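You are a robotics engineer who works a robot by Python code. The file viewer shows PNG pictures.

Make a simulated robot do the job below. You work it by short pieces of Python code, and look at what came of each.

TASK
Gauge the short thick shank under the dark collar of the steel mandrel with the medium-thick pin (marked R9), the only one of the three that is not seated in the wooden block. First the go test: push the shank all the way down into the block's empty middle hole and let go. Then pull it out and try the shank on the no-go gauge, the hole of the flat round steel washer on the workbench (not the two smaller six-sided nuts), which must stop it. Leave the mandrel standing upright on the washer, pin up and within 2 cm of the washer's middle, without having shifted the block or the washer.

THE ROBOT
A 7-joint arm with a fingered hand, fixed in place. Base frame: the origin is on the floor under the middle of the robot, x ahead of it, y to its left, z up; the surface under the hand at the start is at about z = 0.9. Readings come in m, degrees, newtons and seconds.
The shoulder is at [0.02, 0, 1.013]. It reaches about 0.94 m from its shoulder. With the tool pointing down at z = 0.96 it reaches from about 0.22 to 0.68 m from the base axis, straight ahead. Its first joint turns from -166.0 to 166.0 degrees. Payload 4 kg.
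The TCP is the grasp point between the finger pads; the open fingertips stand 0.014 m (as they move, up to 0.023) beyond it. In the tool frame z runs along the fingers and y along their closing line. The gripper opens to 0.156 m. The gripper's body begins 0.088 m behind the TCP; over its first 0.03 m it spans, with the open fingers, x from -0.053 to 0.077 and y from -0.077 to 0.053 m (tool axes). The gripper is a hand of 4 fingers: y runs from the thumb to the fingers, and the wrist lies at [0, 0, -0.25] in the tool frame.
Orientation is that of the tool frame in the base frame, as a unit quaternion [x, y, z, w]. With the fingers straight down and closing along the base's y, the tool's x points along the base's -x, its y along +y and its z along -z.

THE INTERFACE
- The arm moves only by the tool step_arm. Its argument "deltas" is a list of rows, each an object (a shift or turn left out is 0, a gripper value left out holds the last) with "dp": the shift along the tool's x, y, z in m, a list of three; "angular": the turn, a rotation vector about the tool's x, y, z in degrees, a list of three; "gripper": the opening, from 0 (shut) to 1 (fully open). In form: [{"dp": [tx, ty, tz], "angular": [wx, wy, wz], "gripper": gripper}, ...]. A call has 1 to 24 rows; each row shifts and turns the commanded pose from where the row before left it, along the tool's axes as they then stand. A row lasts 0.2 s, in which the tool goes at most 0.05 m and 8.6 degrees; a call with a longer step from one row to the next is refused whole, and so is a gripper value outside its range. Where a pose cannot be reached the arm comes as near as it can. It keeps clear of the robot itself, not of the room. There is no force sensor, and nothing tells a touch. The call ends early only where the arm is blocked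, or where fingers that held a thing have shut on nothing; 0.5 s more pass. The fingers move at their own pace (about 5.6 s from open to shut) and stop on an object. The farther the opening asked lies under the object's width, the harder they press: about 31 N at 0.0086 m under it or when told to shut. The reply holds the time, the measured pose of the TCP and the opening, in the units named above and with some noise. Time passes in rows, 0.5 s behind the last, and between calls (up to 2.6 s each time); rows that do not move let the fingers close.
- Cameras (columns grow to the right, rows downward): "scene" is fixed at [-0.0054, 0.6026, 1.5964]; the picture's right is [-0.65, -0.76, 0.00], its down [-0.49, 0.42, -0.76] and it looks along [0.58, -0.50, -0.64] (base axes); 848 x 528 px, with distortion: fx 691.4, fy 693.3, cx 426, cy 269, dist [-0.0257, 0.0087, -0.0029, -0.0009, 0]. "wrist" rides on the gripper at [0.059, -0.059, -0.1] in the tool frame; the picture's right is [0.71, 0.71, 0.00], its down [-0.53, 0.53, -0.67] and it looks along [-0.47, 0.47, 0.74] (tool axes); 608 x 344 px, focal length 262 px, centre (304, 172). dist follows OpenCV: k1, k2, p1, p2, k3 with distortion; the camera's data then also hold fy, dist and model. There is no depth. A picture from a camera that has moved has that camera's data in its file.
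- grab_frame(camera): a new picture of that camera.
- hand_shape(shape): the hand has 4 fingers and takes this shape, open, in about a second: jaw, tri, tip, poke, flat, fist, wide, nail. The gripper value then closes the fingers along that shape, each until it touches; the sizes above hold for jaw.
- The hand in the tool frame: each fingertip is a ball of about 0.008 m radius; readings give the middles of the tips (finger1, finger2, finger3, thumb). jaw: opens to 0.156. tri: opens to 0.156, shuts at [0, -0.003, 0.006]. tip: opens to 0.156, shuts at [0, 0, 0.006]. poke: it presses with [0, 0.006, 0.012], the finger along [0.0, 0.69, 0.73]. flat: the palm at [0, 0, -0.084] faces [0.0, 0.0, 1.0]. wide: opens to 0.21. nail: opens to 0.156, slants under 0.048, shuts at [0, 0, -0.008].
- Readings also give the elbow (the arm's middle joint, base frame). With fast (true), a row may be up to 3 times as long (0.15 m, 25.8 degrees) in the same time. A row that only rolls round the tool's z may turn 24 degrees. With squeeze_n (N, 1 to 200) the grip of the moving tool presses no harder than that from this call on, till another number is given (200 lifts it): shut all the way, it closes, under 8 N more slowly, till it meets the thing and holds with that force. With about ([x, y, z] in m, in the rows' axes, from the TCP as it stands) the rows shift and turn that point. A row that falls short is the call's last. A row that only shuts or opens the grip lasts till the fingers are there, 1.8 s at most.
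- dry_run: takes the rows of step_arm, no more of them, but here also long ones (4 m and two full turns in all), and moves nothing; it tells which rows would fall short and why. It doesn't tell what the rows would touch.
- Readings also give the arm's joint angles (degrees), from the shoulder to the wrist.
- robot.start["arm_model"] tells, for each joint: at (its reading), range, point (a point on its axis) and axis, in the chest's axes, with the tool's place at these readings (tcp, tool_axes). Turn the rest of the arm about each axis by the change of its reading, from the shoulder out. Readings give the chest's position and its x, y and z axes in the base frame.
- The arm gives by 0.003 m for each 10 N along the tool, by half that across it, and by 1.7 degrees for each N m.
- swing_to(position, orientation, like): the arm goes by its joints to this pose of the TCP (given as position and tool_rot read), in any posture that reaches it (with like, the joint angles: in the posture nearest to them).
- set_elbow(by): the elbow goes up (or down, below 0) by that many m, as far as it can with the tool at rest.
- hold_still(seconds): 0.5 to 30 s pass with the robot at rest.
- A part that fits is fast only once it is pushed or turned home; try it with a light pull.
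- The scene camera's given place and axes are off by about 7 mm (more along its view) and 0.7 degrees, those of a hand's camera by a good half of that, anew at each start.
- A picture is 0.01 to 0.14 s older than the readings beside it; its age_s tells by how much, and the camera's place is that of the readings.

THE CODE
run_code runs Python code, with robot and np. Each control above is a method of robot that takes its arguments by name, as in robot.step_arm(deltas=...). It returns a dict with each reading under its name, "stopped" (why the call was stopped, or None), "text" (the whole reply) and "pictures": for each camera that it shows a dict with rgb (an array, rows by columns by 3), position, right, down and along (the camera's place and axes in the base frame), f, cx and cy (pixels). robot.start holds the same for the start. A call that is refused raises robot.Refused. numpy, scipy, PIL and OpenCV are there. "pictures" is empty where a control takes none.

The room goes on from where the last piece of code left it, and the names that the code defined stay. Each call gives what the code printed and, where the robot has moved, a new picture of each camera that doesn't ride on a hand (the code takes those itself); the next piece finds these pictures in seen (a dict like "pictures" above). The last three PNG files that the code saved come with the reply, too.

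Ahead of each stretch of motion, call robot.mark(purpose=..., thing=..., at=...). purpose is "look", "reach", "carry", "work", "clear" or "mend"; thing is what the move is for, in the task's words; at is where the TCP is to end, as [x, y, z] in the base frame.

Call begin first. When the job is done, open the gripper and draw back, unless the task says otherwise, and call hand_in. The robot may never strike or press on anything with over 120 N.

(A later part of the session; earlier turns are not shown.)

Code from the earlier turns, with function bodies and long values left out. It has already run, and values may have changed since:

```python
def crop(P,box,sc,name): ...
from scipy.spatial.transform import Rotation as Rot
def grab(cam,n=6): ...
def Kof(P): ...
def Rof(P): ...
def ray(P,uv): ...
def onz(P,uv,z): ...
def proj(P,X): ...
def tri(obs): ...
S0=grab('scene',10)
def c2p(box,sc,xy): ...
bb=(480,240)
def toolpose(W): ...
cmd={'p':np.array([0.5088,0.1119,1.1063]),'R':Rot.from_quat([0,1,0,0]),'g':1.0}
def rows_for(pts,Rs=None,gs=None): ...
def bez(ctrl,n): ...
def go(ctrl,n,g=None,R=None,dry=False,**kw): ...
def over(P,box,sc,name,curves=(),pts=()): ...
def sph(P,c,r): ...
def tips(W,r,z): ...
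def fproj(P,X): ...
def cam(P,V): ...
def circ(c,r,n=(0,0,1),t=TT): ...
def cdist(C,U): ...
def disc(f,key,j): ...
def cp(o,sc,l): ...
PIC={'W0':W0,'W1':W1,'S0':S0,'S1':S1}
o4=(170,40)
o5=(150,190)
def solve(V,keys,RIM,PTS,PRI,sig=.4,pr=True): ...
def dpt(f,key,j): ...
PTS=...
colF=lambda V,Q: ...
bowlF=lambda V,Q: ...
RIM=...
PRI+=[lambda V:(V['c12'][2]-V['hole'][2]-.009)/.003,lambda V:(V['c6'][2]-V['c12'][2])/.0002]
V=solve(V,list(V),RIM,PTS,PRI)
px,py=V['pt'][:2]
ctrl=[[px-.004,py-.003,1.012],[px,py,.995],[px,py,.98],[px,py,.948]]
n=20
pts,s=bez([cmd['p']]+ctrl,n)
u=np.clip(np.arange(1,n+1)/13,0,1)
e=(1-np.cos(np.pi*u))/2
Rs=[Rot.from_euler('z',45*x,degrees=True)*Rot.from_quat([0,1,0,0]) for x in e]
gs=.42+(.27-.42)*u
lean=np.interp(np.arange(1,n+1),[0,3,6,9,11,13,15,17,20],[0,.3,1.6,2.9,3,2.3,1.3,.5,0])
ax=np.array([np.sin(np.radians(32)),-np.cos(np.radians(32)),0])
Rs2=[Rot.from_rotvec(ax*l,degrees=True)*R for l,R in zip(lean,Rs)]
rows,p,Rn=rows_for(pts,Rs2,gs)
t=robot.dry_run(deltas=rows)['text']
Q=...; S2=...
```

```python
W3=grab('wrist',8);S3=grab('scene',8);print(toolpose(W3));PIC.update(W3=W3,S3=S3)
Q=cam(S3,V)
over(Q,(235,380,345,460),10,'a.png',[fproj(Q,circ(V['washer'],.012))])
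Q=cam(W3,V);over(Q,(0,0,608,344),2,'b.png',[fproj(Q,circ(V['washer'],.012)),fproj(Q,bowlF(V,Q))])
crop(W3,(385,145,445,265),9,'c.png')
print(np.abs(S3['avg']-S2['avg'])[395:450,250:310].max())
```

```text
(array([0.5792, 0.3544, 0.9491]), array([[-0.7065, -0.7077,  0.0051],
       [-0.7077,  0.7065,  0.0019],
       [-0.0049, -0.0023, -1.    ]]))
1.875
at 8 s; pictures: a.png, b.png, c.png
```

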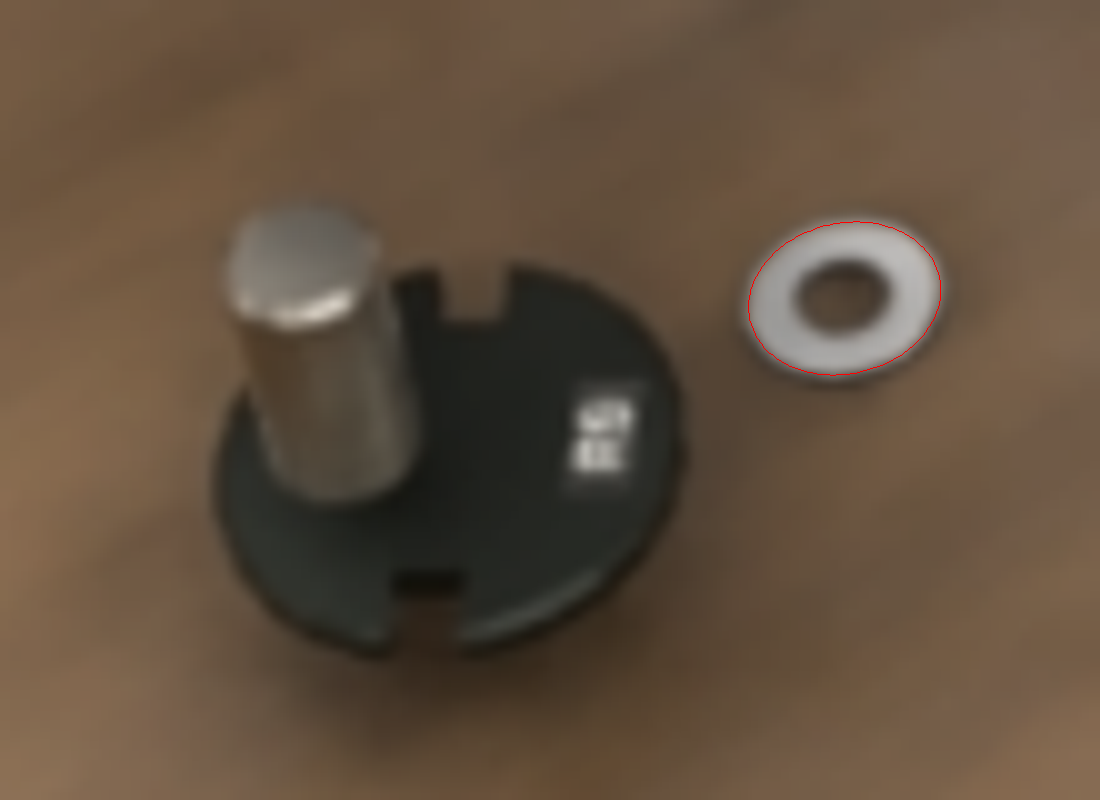

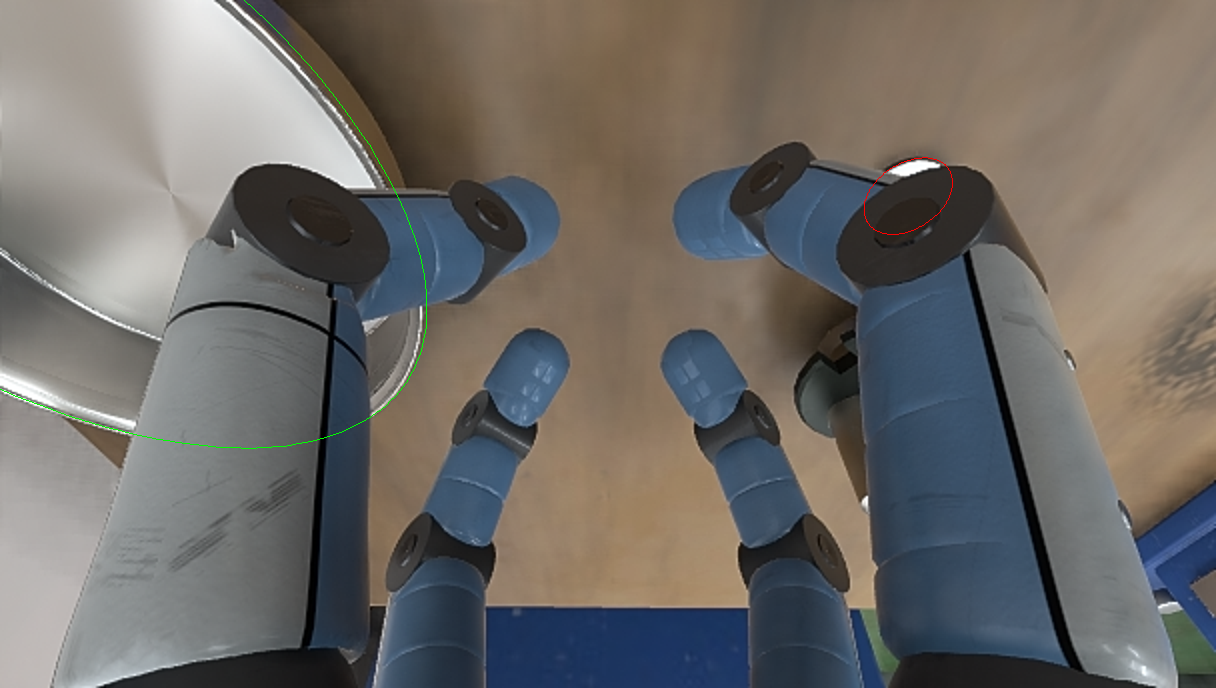

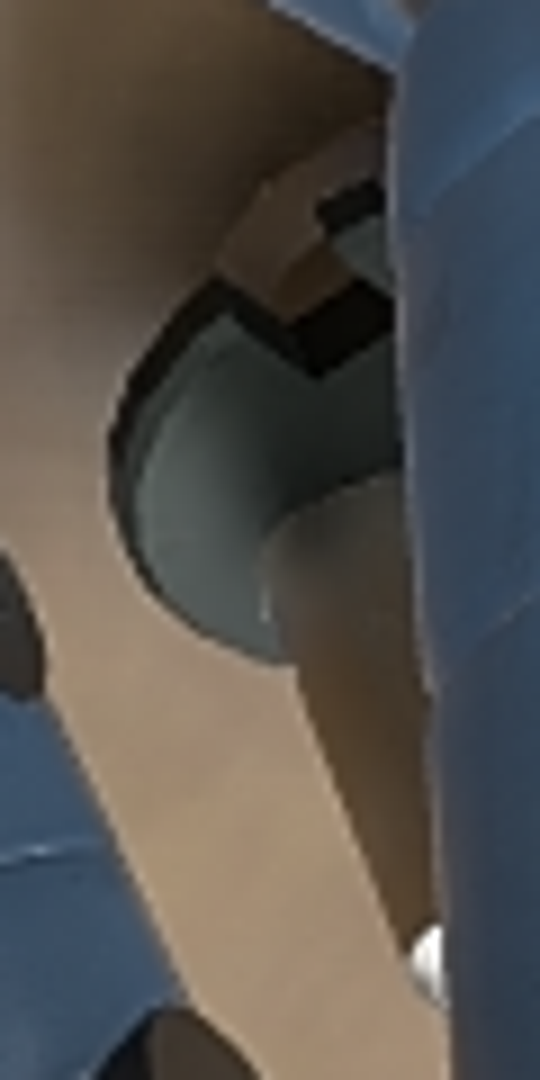

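```python
Q=cam(S3,V)
V['col2']=onz(Q,c2p((235,380),10,(448,455)),V['col'][2]);V['pt2']=onz(Q,c2p((235,380),10,(303,258)),V['pt'][2]);V['sh']=np.array([.014])
c2F=lambda V,Q:circ(V['col2'],V['col'][3])
R2=[['S3',c2F,cp((235,380),10,[(213,485),(240,400),(235,565),(300,622),(380,643),(480,637),(580,595),(650,530),(683,440),(655,345),(590,287),(520,263),(410,270)])],
['W3',c2F,cp((385,145),9,[(225,318),(170,390),(135,480),(138,550),(175,615),(230,652),(285,663),(335,237),(380,210)])],
['W3',lambda V,Q:circ([*V['pt2'][:2],V['col2'][2]],.009),cp((385,145),9,[(262,550),(295,510),(345,483),(395,470)])],
['S3',lambda V,Q:circ([*V['pt2'][:2],V['col2'][2]],.009),cp((235,380),10,[(270,465),(300,495),(340,503),(390,488),(418,450)])],
['W3',lambda V,Q:circ([*V['col2'][:2],.9],V['sh'][0]),cp((385,145),9,[(215,255),(265,185),(320,145),(380,115)])]]
P2=[('S3','pt2',c2p((235,380),10,(303,258)))]
PR2=[lambda V:(V['col2'][2]-V['col'][2])/.0002,lambda V:(V['pt2'][2]-V['pt'][2])/.0002]
V=solve(V,['col2','pt2','sh'],R2,P2,PR2)
print(V['pt2']-V['col2'])
for nme,box,sc,fn in(('S3',(235,380,345,460),10,'a.png'),('W3',(385,145,465,275),8,'b.png')):
    Q=cam(PIC[nme],V);over(Q,box,sc,fn,[fproj(Q,F(V,Q)) for m,F,uv in R2 if m==nme]+[fproj(Q,circ(V['pt2'],.0085))])
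```

```text
col2 [0.4898 0.4054 0.9255] +- [0.0002 0.0002 0.0002]
pt2 [0.4961 0.4154 0.9612] +- [0.0003 0.0005 0.0002]
sh [0.012] +- [0.0003]
rms [0.51, 0.8, 0.96, 1.25, 1.48, 0.92, 0.4, 0.08]
[0.0063 0.01   0.0356]
at 8 s; pictures: a.png, b.png
```

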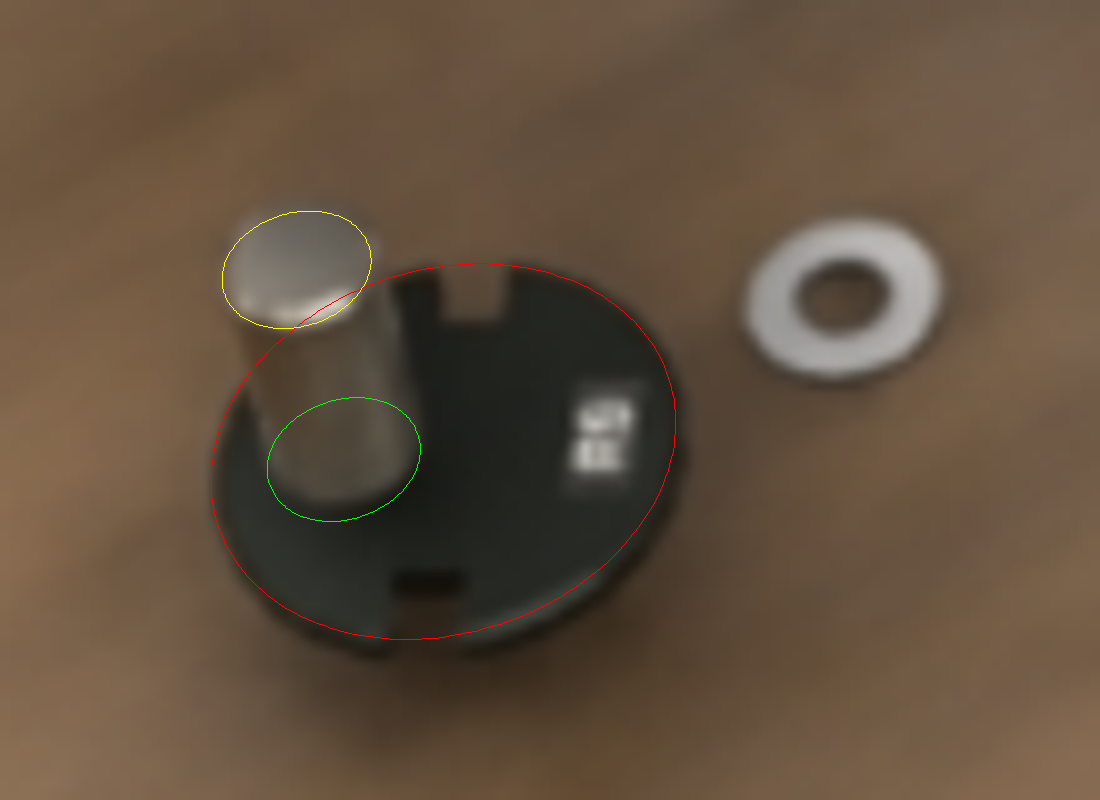

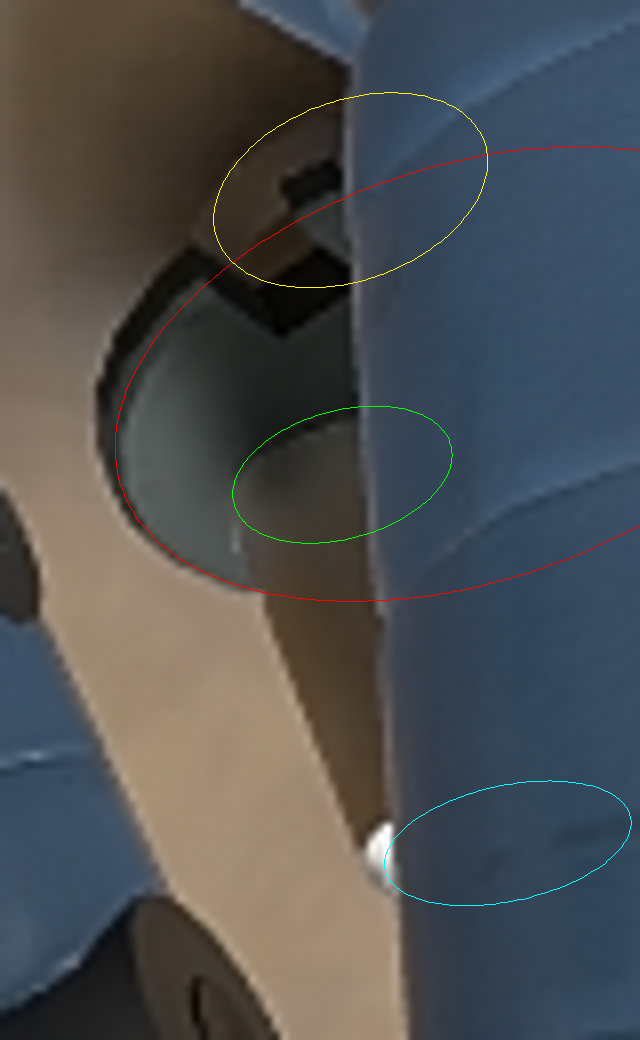

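```python
px,py=.4968,.4153
ctrl=[[.568,.350,1.0],[.545,.365,1.015],[px,py,1.012],[px,py,.993]]
pts,s=bez([cmd['p']]+ctrl,14)
print(np.c_[np.hypot(pts[:,0]-px,pts[:,1]-py),pts[:,2],np.linalg.norm(pts+[0,0,.25]-[.02,0,1.013],axis=1)])
t=go(ctrl,14,dry=True);print(t)
if t.startswith('every'):
    robot.mark(purpose='mend',thing='R9 mandrel',at=[px,py,.948])
    r=go(ctrl,14)
    W4=grab('wrist',8);S4=grab('scene',8);print(toolpose(W4));PIC.update(W4=W4,S4=S4)
    Q=cam(W4,V);over(Q,(220,0,420,200),5,'a.png',[fproj(Q,c2F(V,Q)),fproj(Q,circ(V['pt2'],.008)),fproj(Q,circ([*V['pt2'][:2],V['col'][2]],.009))])
    over(Q,(0,0,608,344),2,'b.png',[fproj(Q,circ(V['washer'],.012))])
```

```text
[[0.1024 0.9497 0.6866]
 [0.1016 0.9549 0.6869]
 [0.0998 0.963  0.6874]
 [0.0963 0.9735 0.6878]
 [0.0896 0.985  0.6877]
 [0.0789 0.9953 0.6869]
 [0.0649 1.0025 0.6853]
 [0.0496 1.0063 0.6833]
 [0.0347 1.0073 0.6812]
 [0.0213 1.0061 0.6791]
 [0.0104 1.0033 0.6771]
 [0.0031 0.9991 0.6751]
 [0.0002 0.9948 0.6735]
 [0.     0.993  0.6728]]
every row is in reach
fingertips at the last pose, as now bent (base frame): [[0.477, 0.395, 0.986], [0.477, 0.436, 0.986], [0.518, 0.436, 0.986], [0.518, 0.395, 0.987]]
time: 11.5
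position: [0.4986, 0.4164, 0.9934]
tool_rot: [-0.383, 0.924, -0.001, 0.003]
width: 0.0407
shape: jaw
fingertips: [[0.0289, 0.0005, 0.0075], [-0.0006, 0.0285, 0.007], [-0.0285, 0.0007, 0.0062], [-0.0001, -0.0291, 0.006]]
joint angles: [-19.1, 62.5, 74.2, 40.6, 119.4, -101.0, 103.7]
elbow: [0.2857, 0.1306, 1.1514]
joints allow a turn about the tool's z of: [70.0, -270.0]
chest position: [-0.0004, -0.0004, 1.0138]
chest axes: [[1.0, 0.0, 0.0], [0.0, 1.0, 0.0], [0.0, 0.0, 1.0]]
(array([0.4984, 0.4151, 0.9934]), array([[-0.707 , -0.7072,  0.0047],
       [-0.7072,  0.707 ,  0.0003],
       [-0.0035, -0.0031, -1.    ]]))
at 11 s; pictures: scene, a.png, b.png
```

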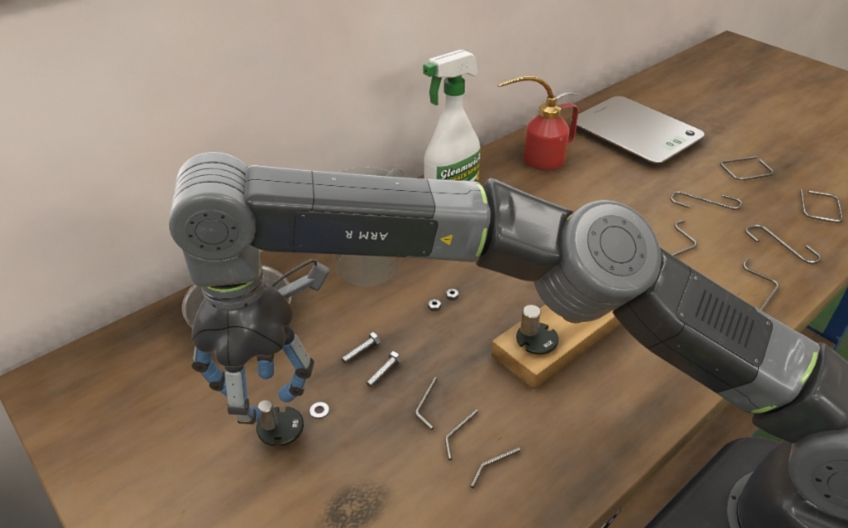

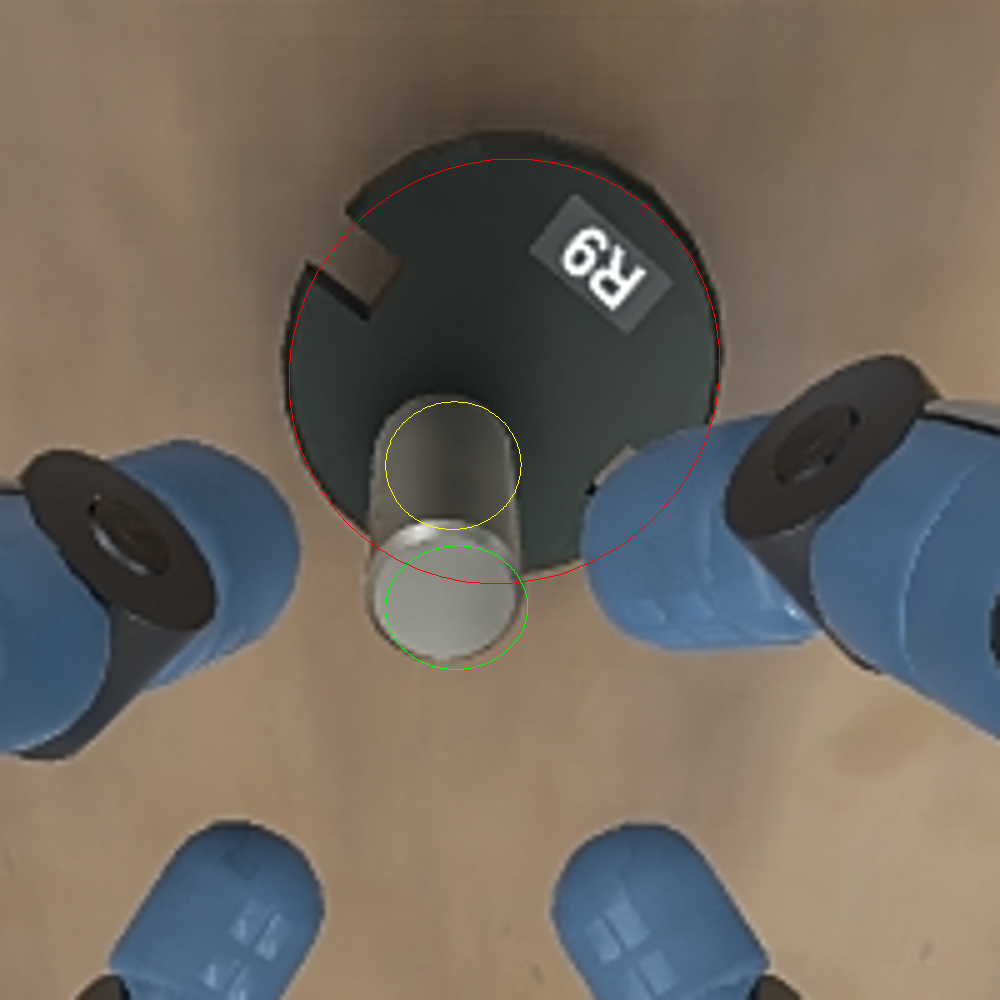

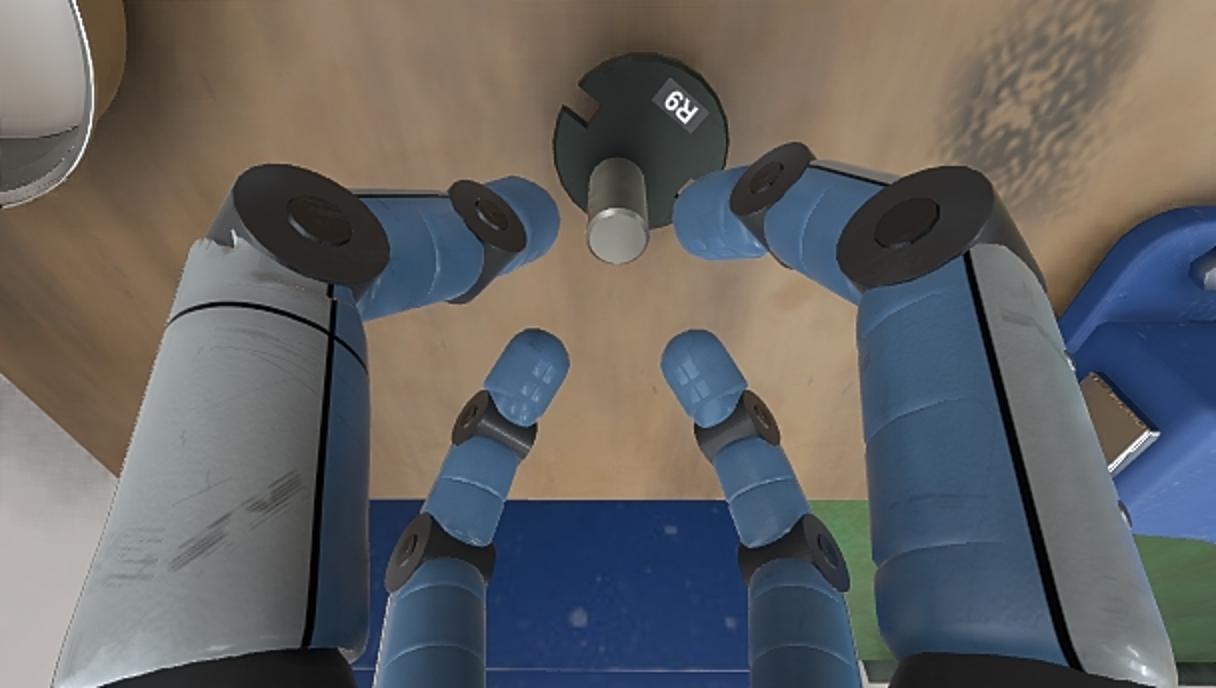

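```python
o=(220,0)
V['ptr']=np.array([.008]);V['label2']=np.array([.479,.39,.926])
pb2=lambda V,Q:circ([*V['pt2'][:2],V['col2'][2]],V['pinr'][0])
R2[2][1]=pb2;R2[3][1]=pb2
R4=[['W4',c2F,cp(o,5,[(360,215),(430,170),(510,152),(600,173),(670,226),(706,290),(715,370),(570,570),(535,578),(350,535),(305,465),(289,380),(305,290)])],
['W4',pb2,cp(o,5,[(378,440),(400,408),(445,393),(490,410),(513,445)])],
['W4',lambda V,Q:circ(V['pt2'],V['ptr'][0]),cp(o,5,[(374,597),(395,552),(445,535),(495,552),(516,597),(495,640),(445,657),(395,640)])],
['W1',lambda V,Q:circ(V['pt'],V['ptr'][0]),cp((260,85),10,[(322,828),(350,775),(420,753),(492,775),(520,828),(492,880),(420,903),(350,880)])]]
P4=[('W4','label2',c2p(o,5,(602,266))),('S3','label2',c2p((235,380),10,(603,437))),('W3',lambda V,Q:V['pt2']+[.0075,.003,0],c2p((385,145),9,(412,965)))][:2]
RIMa=RIM+R2[:3]+R4;PTSa=PTS+P2+P4;PRIa=PRI+PR2+[lambda V:(V['label2'][2]-V['col2'][2]-.0002)/.0003,lambda V:(V['label'][2]-V['col'][2]-.0002)/.0003]
keys=[k for k in V if k!='sh']
V=solve(V,keys,RIMa,PTSa,PRIa)
print(V['pt2']-V['col2'],V['pt']-V['col'][:3])
Q=cam(W4,V);over(Q,(260,10,380,140),8,'a.png',[fproj(Q,F(V,Q)) for m,F,uv in R4 if m=='W4'])
```

```text
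wr [ 0.0009  0.0088 -0.0045] +- [0.0008 0.0011 0.0006]
wt [-0.0046  0.0039  0.004 ] +- [0.0002 0.0002 0.001 ]
sr [ 0.0049  0.0023 -0.0052] +- [0.0027 0.0024 0.0011]
st [-0.002  -0.0027  0.0004] +- [0.0015 0.0023 0.0021]
dd [0.0078 0.008 ] +- [0.0001 0.0001]
dm [0.0086 0.0087] +- [0.0001 0.    ]
W1d [ 0.0518 -0.0104] +- [0.0002 0.001 ]
W1m [ 0.0619 -0.0426] +- [0.0002 0.001 ]
W0d [ 0.0818 -0.0157] +- [0.0002 0.001 ]
W0m [ 0.0703 -0.0474] +- [0.0002 0.001 ]
washer [0.4939 0.3484 0.9026] +- [0.0002 0.0003 0.0007]
pt [0.5784 0.3532 0.9612] +- [0.0003 0.0003 0.001 ]
label [0.5524 0.3369 0.9258] +- [0.0004 0.0004 0.001 ]
n1 [0.5399 0.1153 0.9088] +- [0.0006 0.0005 0.0015]
n2 [0.54   0.0804 0.9088] +- [0.0007 0.0005 0.0016]
corner [0.8176 0.6479 0.8994] +- [0.0049 0.0062 0.0035]
bowlc [0.6986 0.3395 0.9132] +- [0.0011 0.0006 0.0013]
b1 [0.5383 0.2789 0.9084] +- [0.0006 0.0006 0.0013]
b2 [0.4835 0.2781 0.9089] +- [0.0005 0.0005 0.0012]
col [0.568  0.3464 0.9255 0.0274] +- [0.0003 0.0003 0.001  0.0001]
hole [ 0.3815 -0.0017  0.9274  0.0172] +- [0.0026 0.0038 0.0043 0.0002]
pinr [0.0087] +- [0.0002]
wrad [0.012  0.0061] +- [0.0001 0.0001]
bowl [0.6997 0.3399 0.9423 0.0755] +- [0.0007 0.0005 0.0011 0.0003]
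c12 [0.3821 0.073  0.9333] +- [0.0024 0.0032 0.0042]
c6 [ 0.3823 -0.0776  0.9333] +- [0.0025 0.0041 0.0042]
col2 [0.49   0.4051 0.9256] +- [0.0001 0.0002 0.001 ]
pt2 [0.4973 0.4139 0.9612] +- [0.0001 0.0003 0.001 ]
ptr [0.0078] +- [0.0001]
label2 [0.4786 0.3899 0.9258] +- [0.0003 0.0003 0.001 ]
rms [0.46, 0.46, 0.33, 0.28, 0.34, 0.5, 0.6, 0.36, 0.58, 0.66, 0.49, 0.49, 0.3, 0.34, 0.21, 0.32, 0.16, 0.1, 0.1, 0.37, 0.44, 0.73, 0.27, 0.24, 0.38, 0.74, 1.94, 0.45, 0.37, 0.18, 0.09, 0.2, 0.17, 0.22, 0.37, 0.15, 0.12, 0.49, 0.12, 0.14, 0.22, 0.23, 0.14, 0.13, 0.01, 0.01, 0.22, 0.36, 0.27, 0.26, 0.23, 0.15, 0.15, 0.29, 0.1, 0.4, 0.39, 0.11, 0.07, 0.3, 0.35, 0.14, 0.1, 0.3, 0.33, 0.42, 0.14, 0.11, 0.42, 0.05, 0.42, 0.02, 0.14, 0.05, 0.01, 0.2]
[0.0073 0.0088 0.0356] [0.0104 0.0068 0.0357]
at 11 s; pictures: a.png
```

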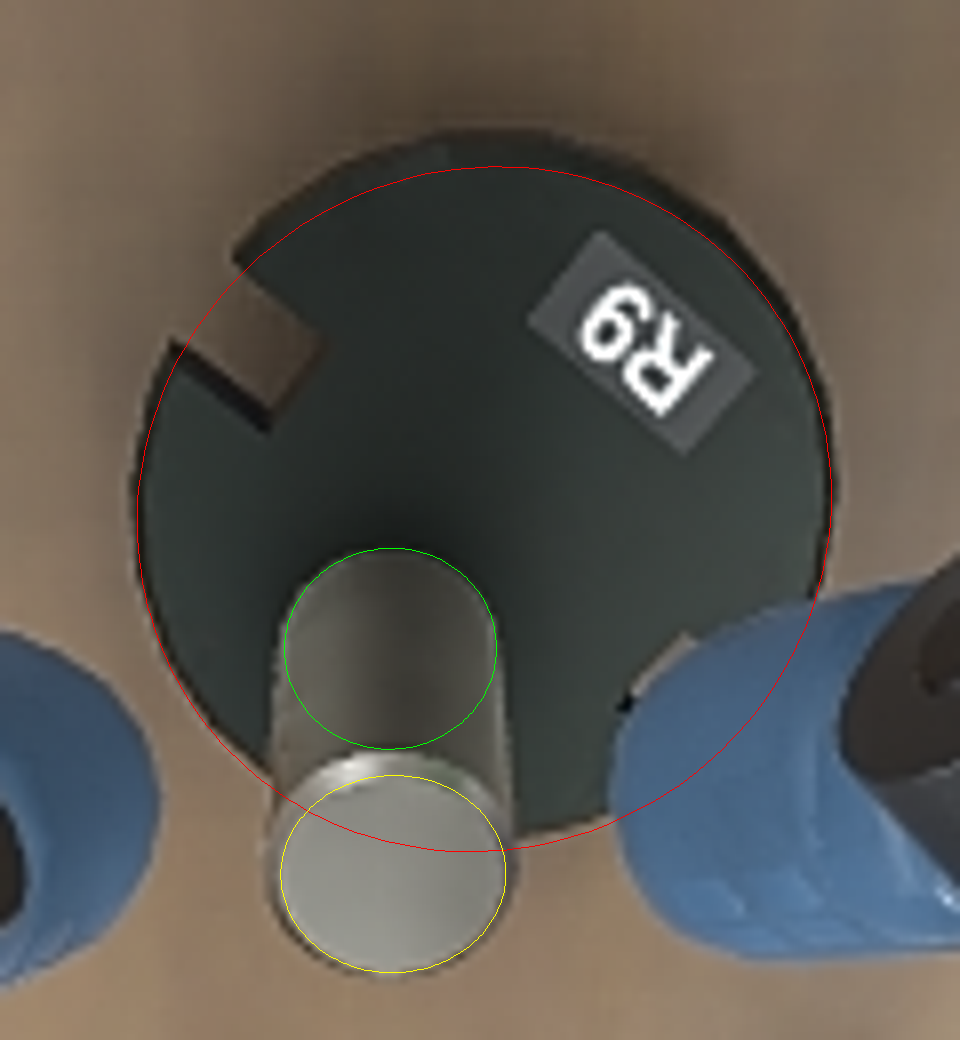

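```python
robot.mark(purpose='reach',thing='R9 mandrel',at=[.4973,.4139,.946])
r=go([[.4962,.4139,.975],[.4962,.4139,.9455]],7,g=.21)
W5=grab('wrist',8);S5=grab('scene',4);print(toolpose(W5));PIC.update(W5=W5,S5=S5)
Q=cam(W5,V);over(Q,(230,40,410,220),6,'a.png',[fproj(Q,c2F(V,Q)),fproj(Q,circ(V['pt2'],.0078)),fproj(Q,pb2(V,Q))])
```

```text
time: 13.2
position: [0.4983, 0.4143, 0.945]
tool_rot: [-0.383, 0.924, -0.001, 0.003]
width: 0.0313
shape: jaw
fingertips: [[0.0231, -0.0005, 0.0069], [-0.0009, 0.0234, 0.0069], [-0.0244, -0.0002, 0.0072], [0.0001, -0.0236, 0.0059]]
joint angles: [-14.4, 64.2, 73.9, 50.3, 119.6, -94.7, 107.3]
elbow: [0.2975, 0.11, 1.1459]
joints allow a turn about the tool's z of: [70.0, -280.0]
chest position: [-0.0004, -0.0004, 1.0138]
chest axes: [[1.0, 0.0, 0.0], [0.0, 1.0, 0.0], [0.0, 0.0, 1.0]]
(array([0.4974, 0.4145, 0.9454]), array([[-0.7074, -0.7068,  0.0045],
       [-0.7068,  0.7074, -0.0005],
       [-0.0029, -0.0035, -1.    ]]))
at 13 s; pictures: scene, a.png
```

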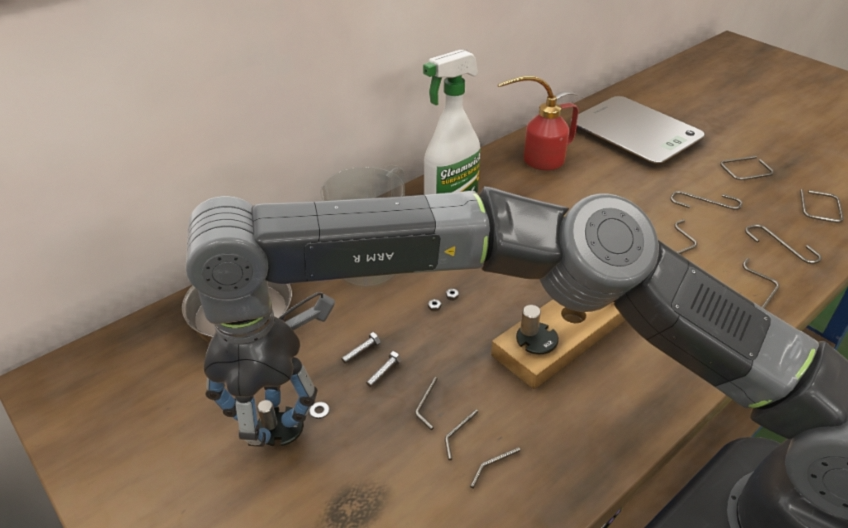

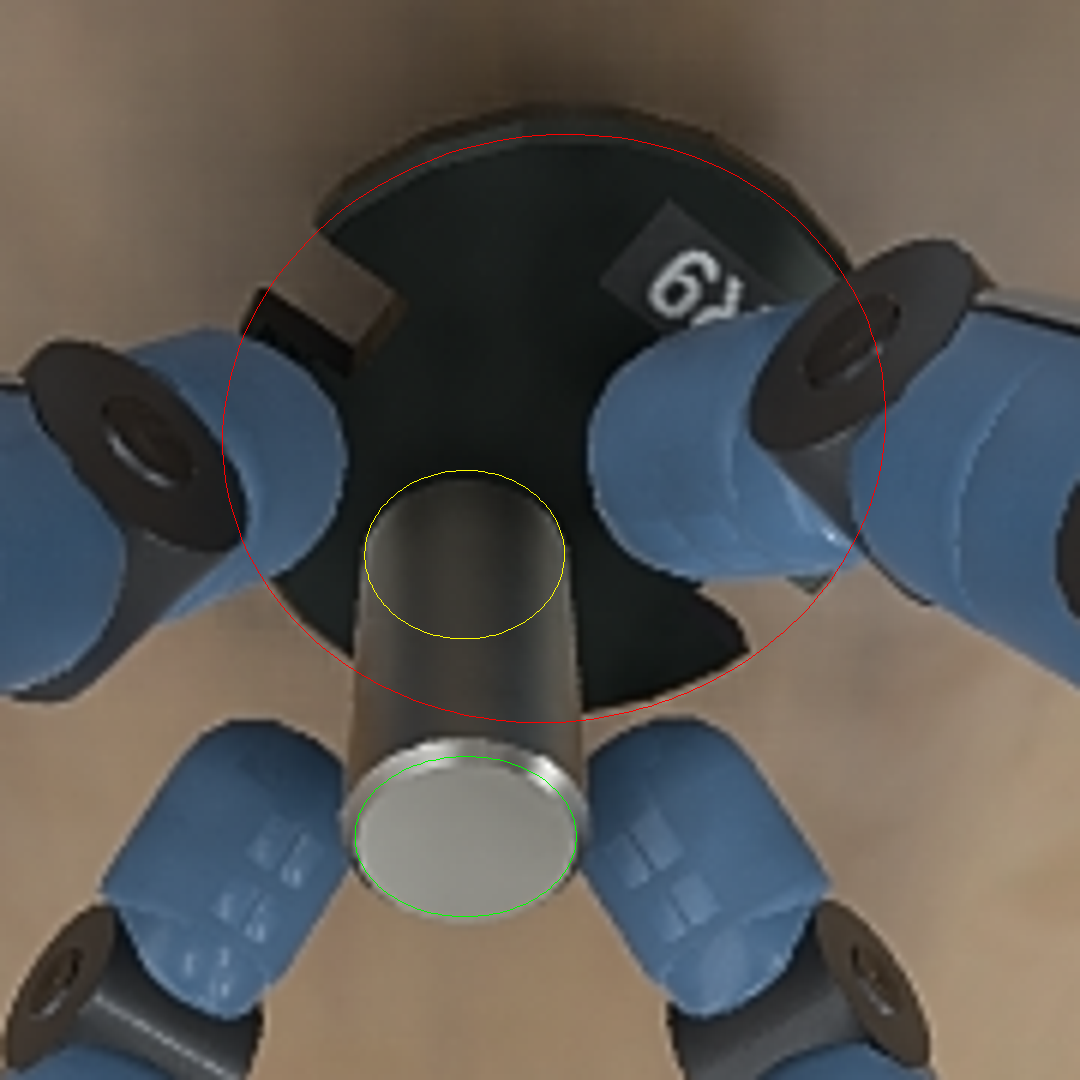

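```python
r=robot.step_arm(deltas=[{'gripper':0.0}],squeeze_n=25);cmd['g']=0.;print(r['text'])
W6=grab('wrist',8);print(toolpose(W6));PIC.update(W6=W6)
Q=cam(W6,V);over(Q,(230,40,410,220),6,'a.png',[fproj(Q,c2F(V,Q)),fproj(Q,circ(V['pt2'],.0078)),fproj(Q,pb2(V,Q))])
```

```text
time: 15.4
position: [0.4983, 0.4144, 0.9451]
tool_rot: [-0.383, 0.924, -0.001, 0.003]
width: 0.0137
shape: jaw
fingertips: [[0.0136, -0.0002, 0.0061], [0.0002, 0.0136, 0.006], [-0.0125, 0.0001, 0.0057], [-0.0002, -0.0141, 0.005]]
joint angles: [-14.4, 64.2, 73.9, 50.2, 119.6, -94.7, 107.3]
elbow: [0.2975, 0.11, 1.1459]
joints allow a turn about the tool's z of: [70.0, -280.0]
chest position: [-0.0004, -0.0004, 1.0138]
chest axes: [[1.0, 0.0, 0.0], [0.0, 1.0, 0.0], [0.0, 0.0, 1.0]]
(array([0.4974, 0.4146, 0.9454]), array([[-0.7074, -0.7068,  0.0045],
       [-0.7069,  0.7074, -0.0001],
       [-0.0032, -0.0032, -1.    ]]))
at 15 s; pictures: scene, a.png
```

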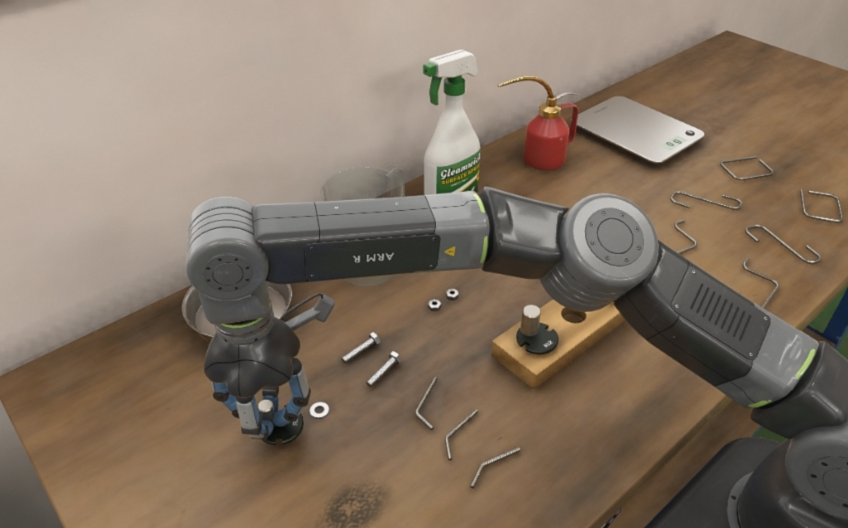

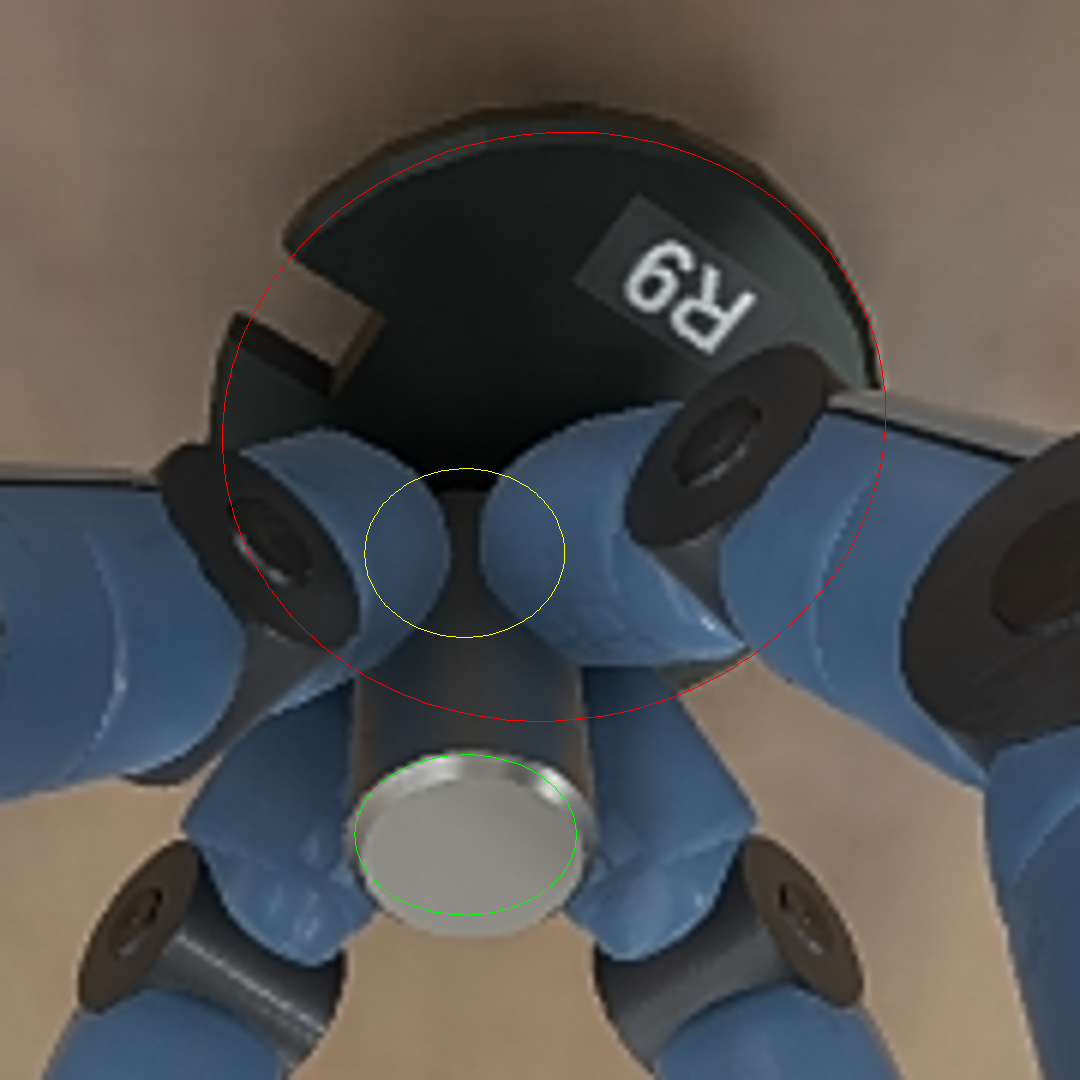

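```python
ctrl=[[.4962,.4139,1.04],[.49,.40,1.06],[.395,.12,1.06],[.388,.025,1.035]]
t=go(ctrl,22,dry=True);print(t)
if t.startswith('every'):
    robot.mark(purpose='carry',thing="R9 mandrel to the block's middle hole",at=[.388,.0075,.985])
    r=go(ctrl,22)
    W7=grab('wrist',10);S7=grab('scene',10);print(toolpose(W7));PIC.update(W7=W7,S7=S7)
    Q=cam(W7,V);hF=lambda V,Q:circ(V['hole'][:3],V['hole'][3])
    over(Q,(0,0,608,344),2,'a.png',[fproj(Q,hF(V,Q))]);over(Q,(230,0,410,210),5,'b.png');crop(S7,(470,190,660,390),5,'c.png')
```

```text
every row is in reach
fingertips at the last pose, as now bent (base frame): [[0.378, 0.015, 1.029], [0.379, 0.035, 1.029], [0.397, 0.035, 1.029], [0.398, 0.015, 1.03]]
time: 20.5
position: [0.3882, 0.0248, 1.0368]
tool_rot: [-0.383, 0.924, 0.0, 0.001]
width: 0.014
shape: jaw
fingertips: [[0.0136, -0.0002, 0.0061], [0.0002, 0.0136, 0.006], [-0.0125, 0.0001, 0.0057], [-0.0002, -0.0141, 0.005]]
joint angles: [69.7, 56.5, 115.8, 109.8, 130.5, -99.0, 96.3]
elbow: [0.138, -0.2334, 1.2088]
joints allow a turn about the tool's z of: [100.0, -280.0]
chest position: [-0.0004, -0.0004, 1.0138]
chest axes: [[1.0, 0.0, 0.0], [0.0, 1.0, 0.0], [0.0, 0.0, 1.0]]
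(array([0.3879, 0.0256, 1.0376]), array([[-0.7061, -0.7081,  0.0006],
       [-0.7081,  0.7061, -0.0023],
       [ 0.0012, -0.002 , -1.    ]]))
at 21 s; pictures: scene, a.png, b.png, c.png
```

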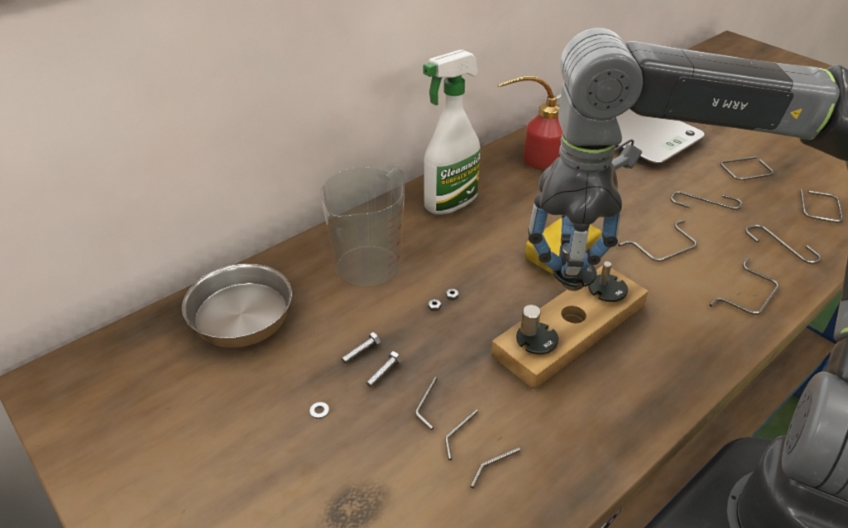

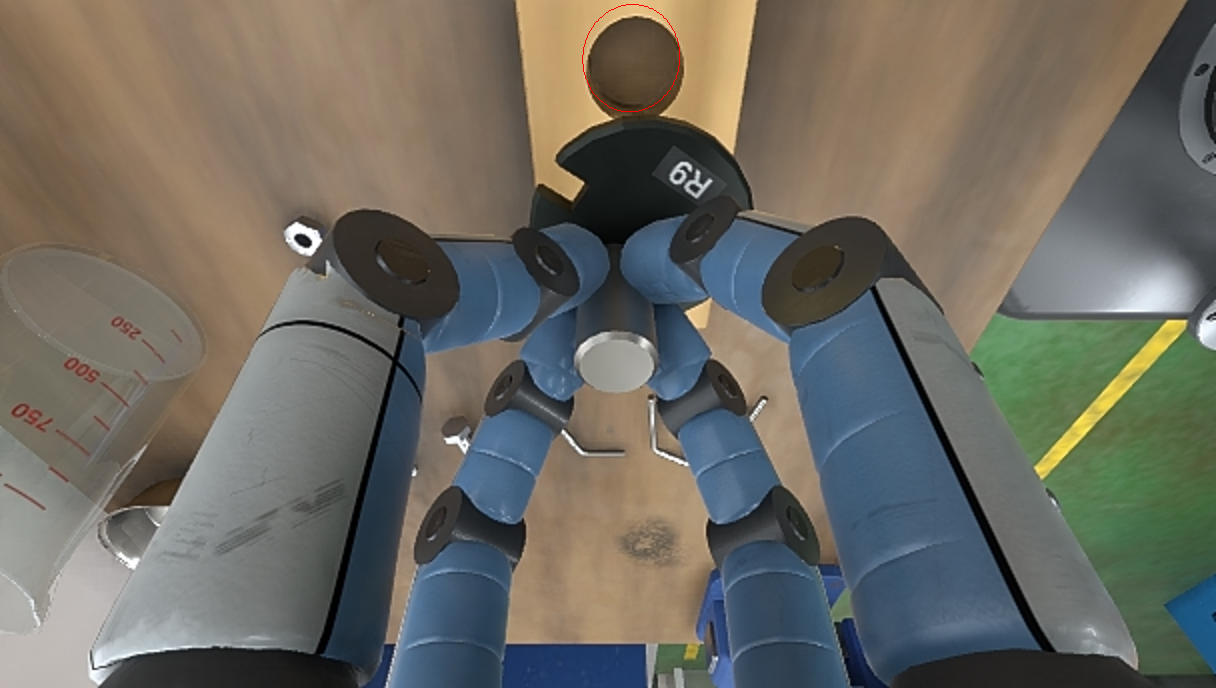

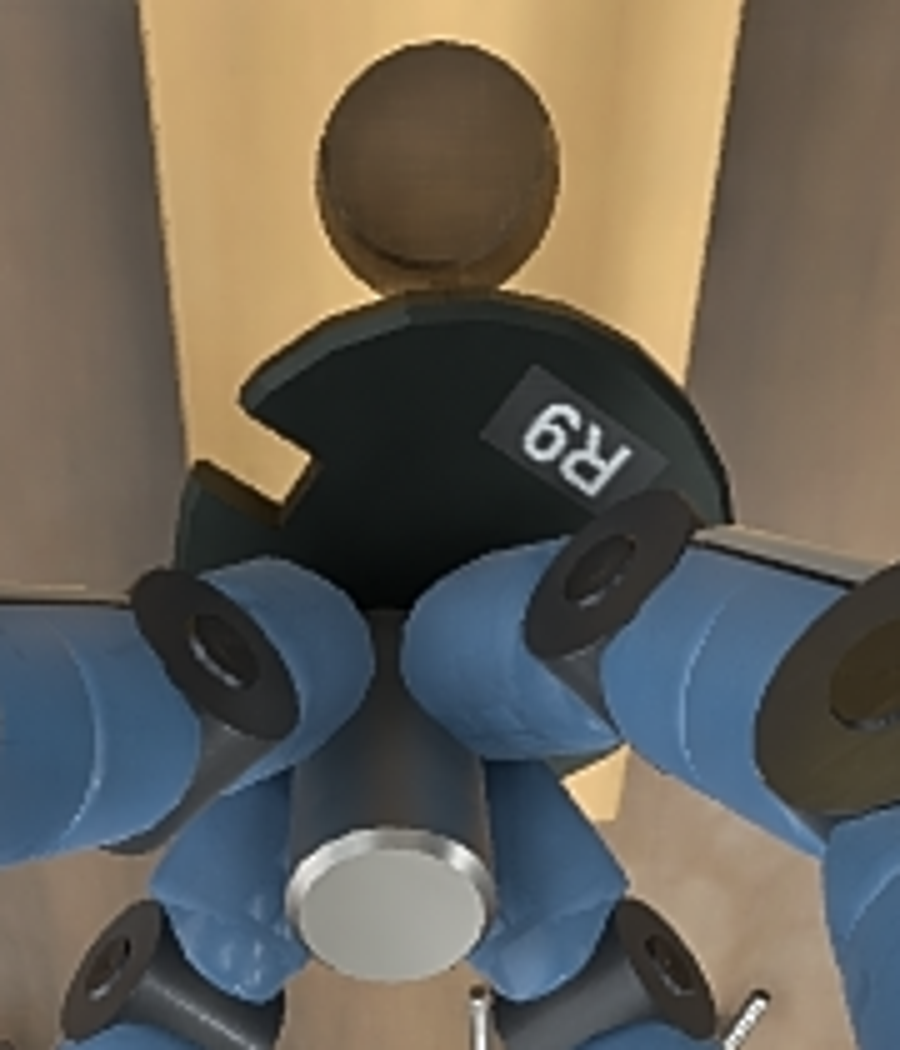

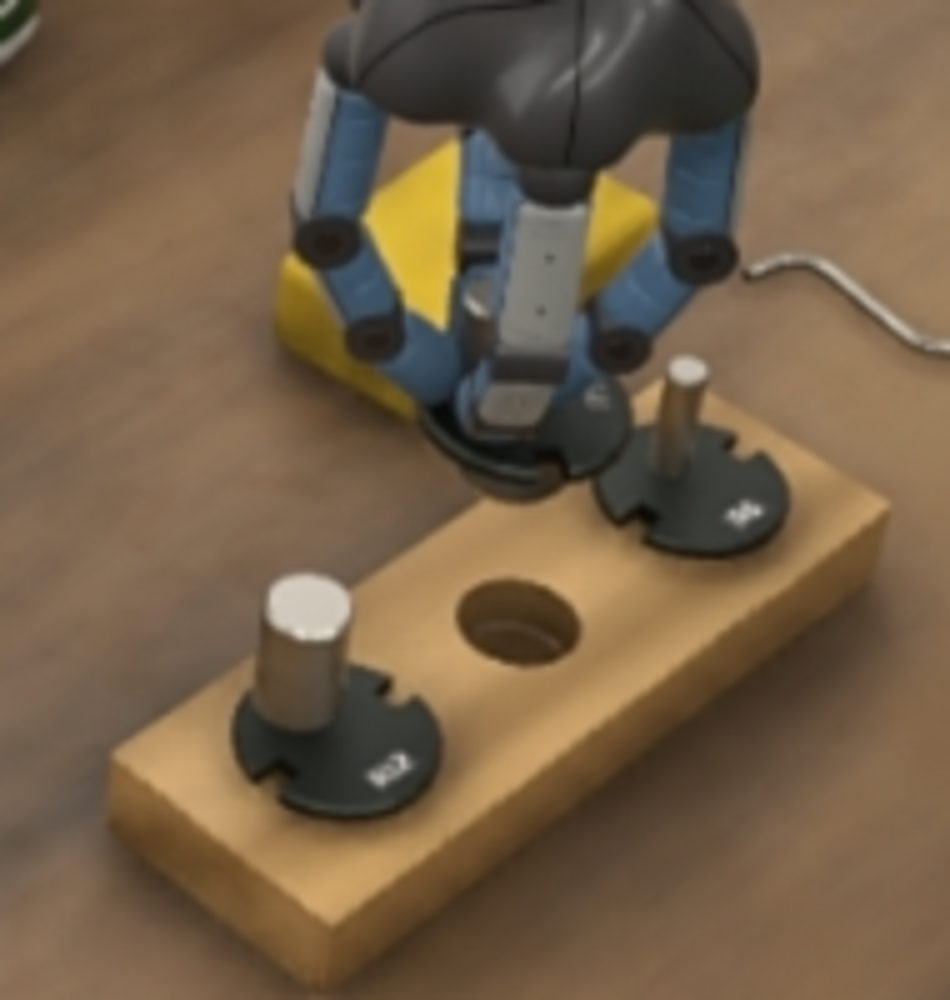

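```python
def bright(P,g=.55):
    Q=dict(P);Q['rgb']=(255*(P['avg']/255)**g).astype(np.uint8);return Q
over(bright(W7),(260,50,385,200),8,'a.png');over(bright(S7),(525,225,625,335),10,'b.png');over(bright(W6),(260,50,385,200),8,'c.png')
```

```text
at 21 s; pictures: a.png, b.png, c.png
```

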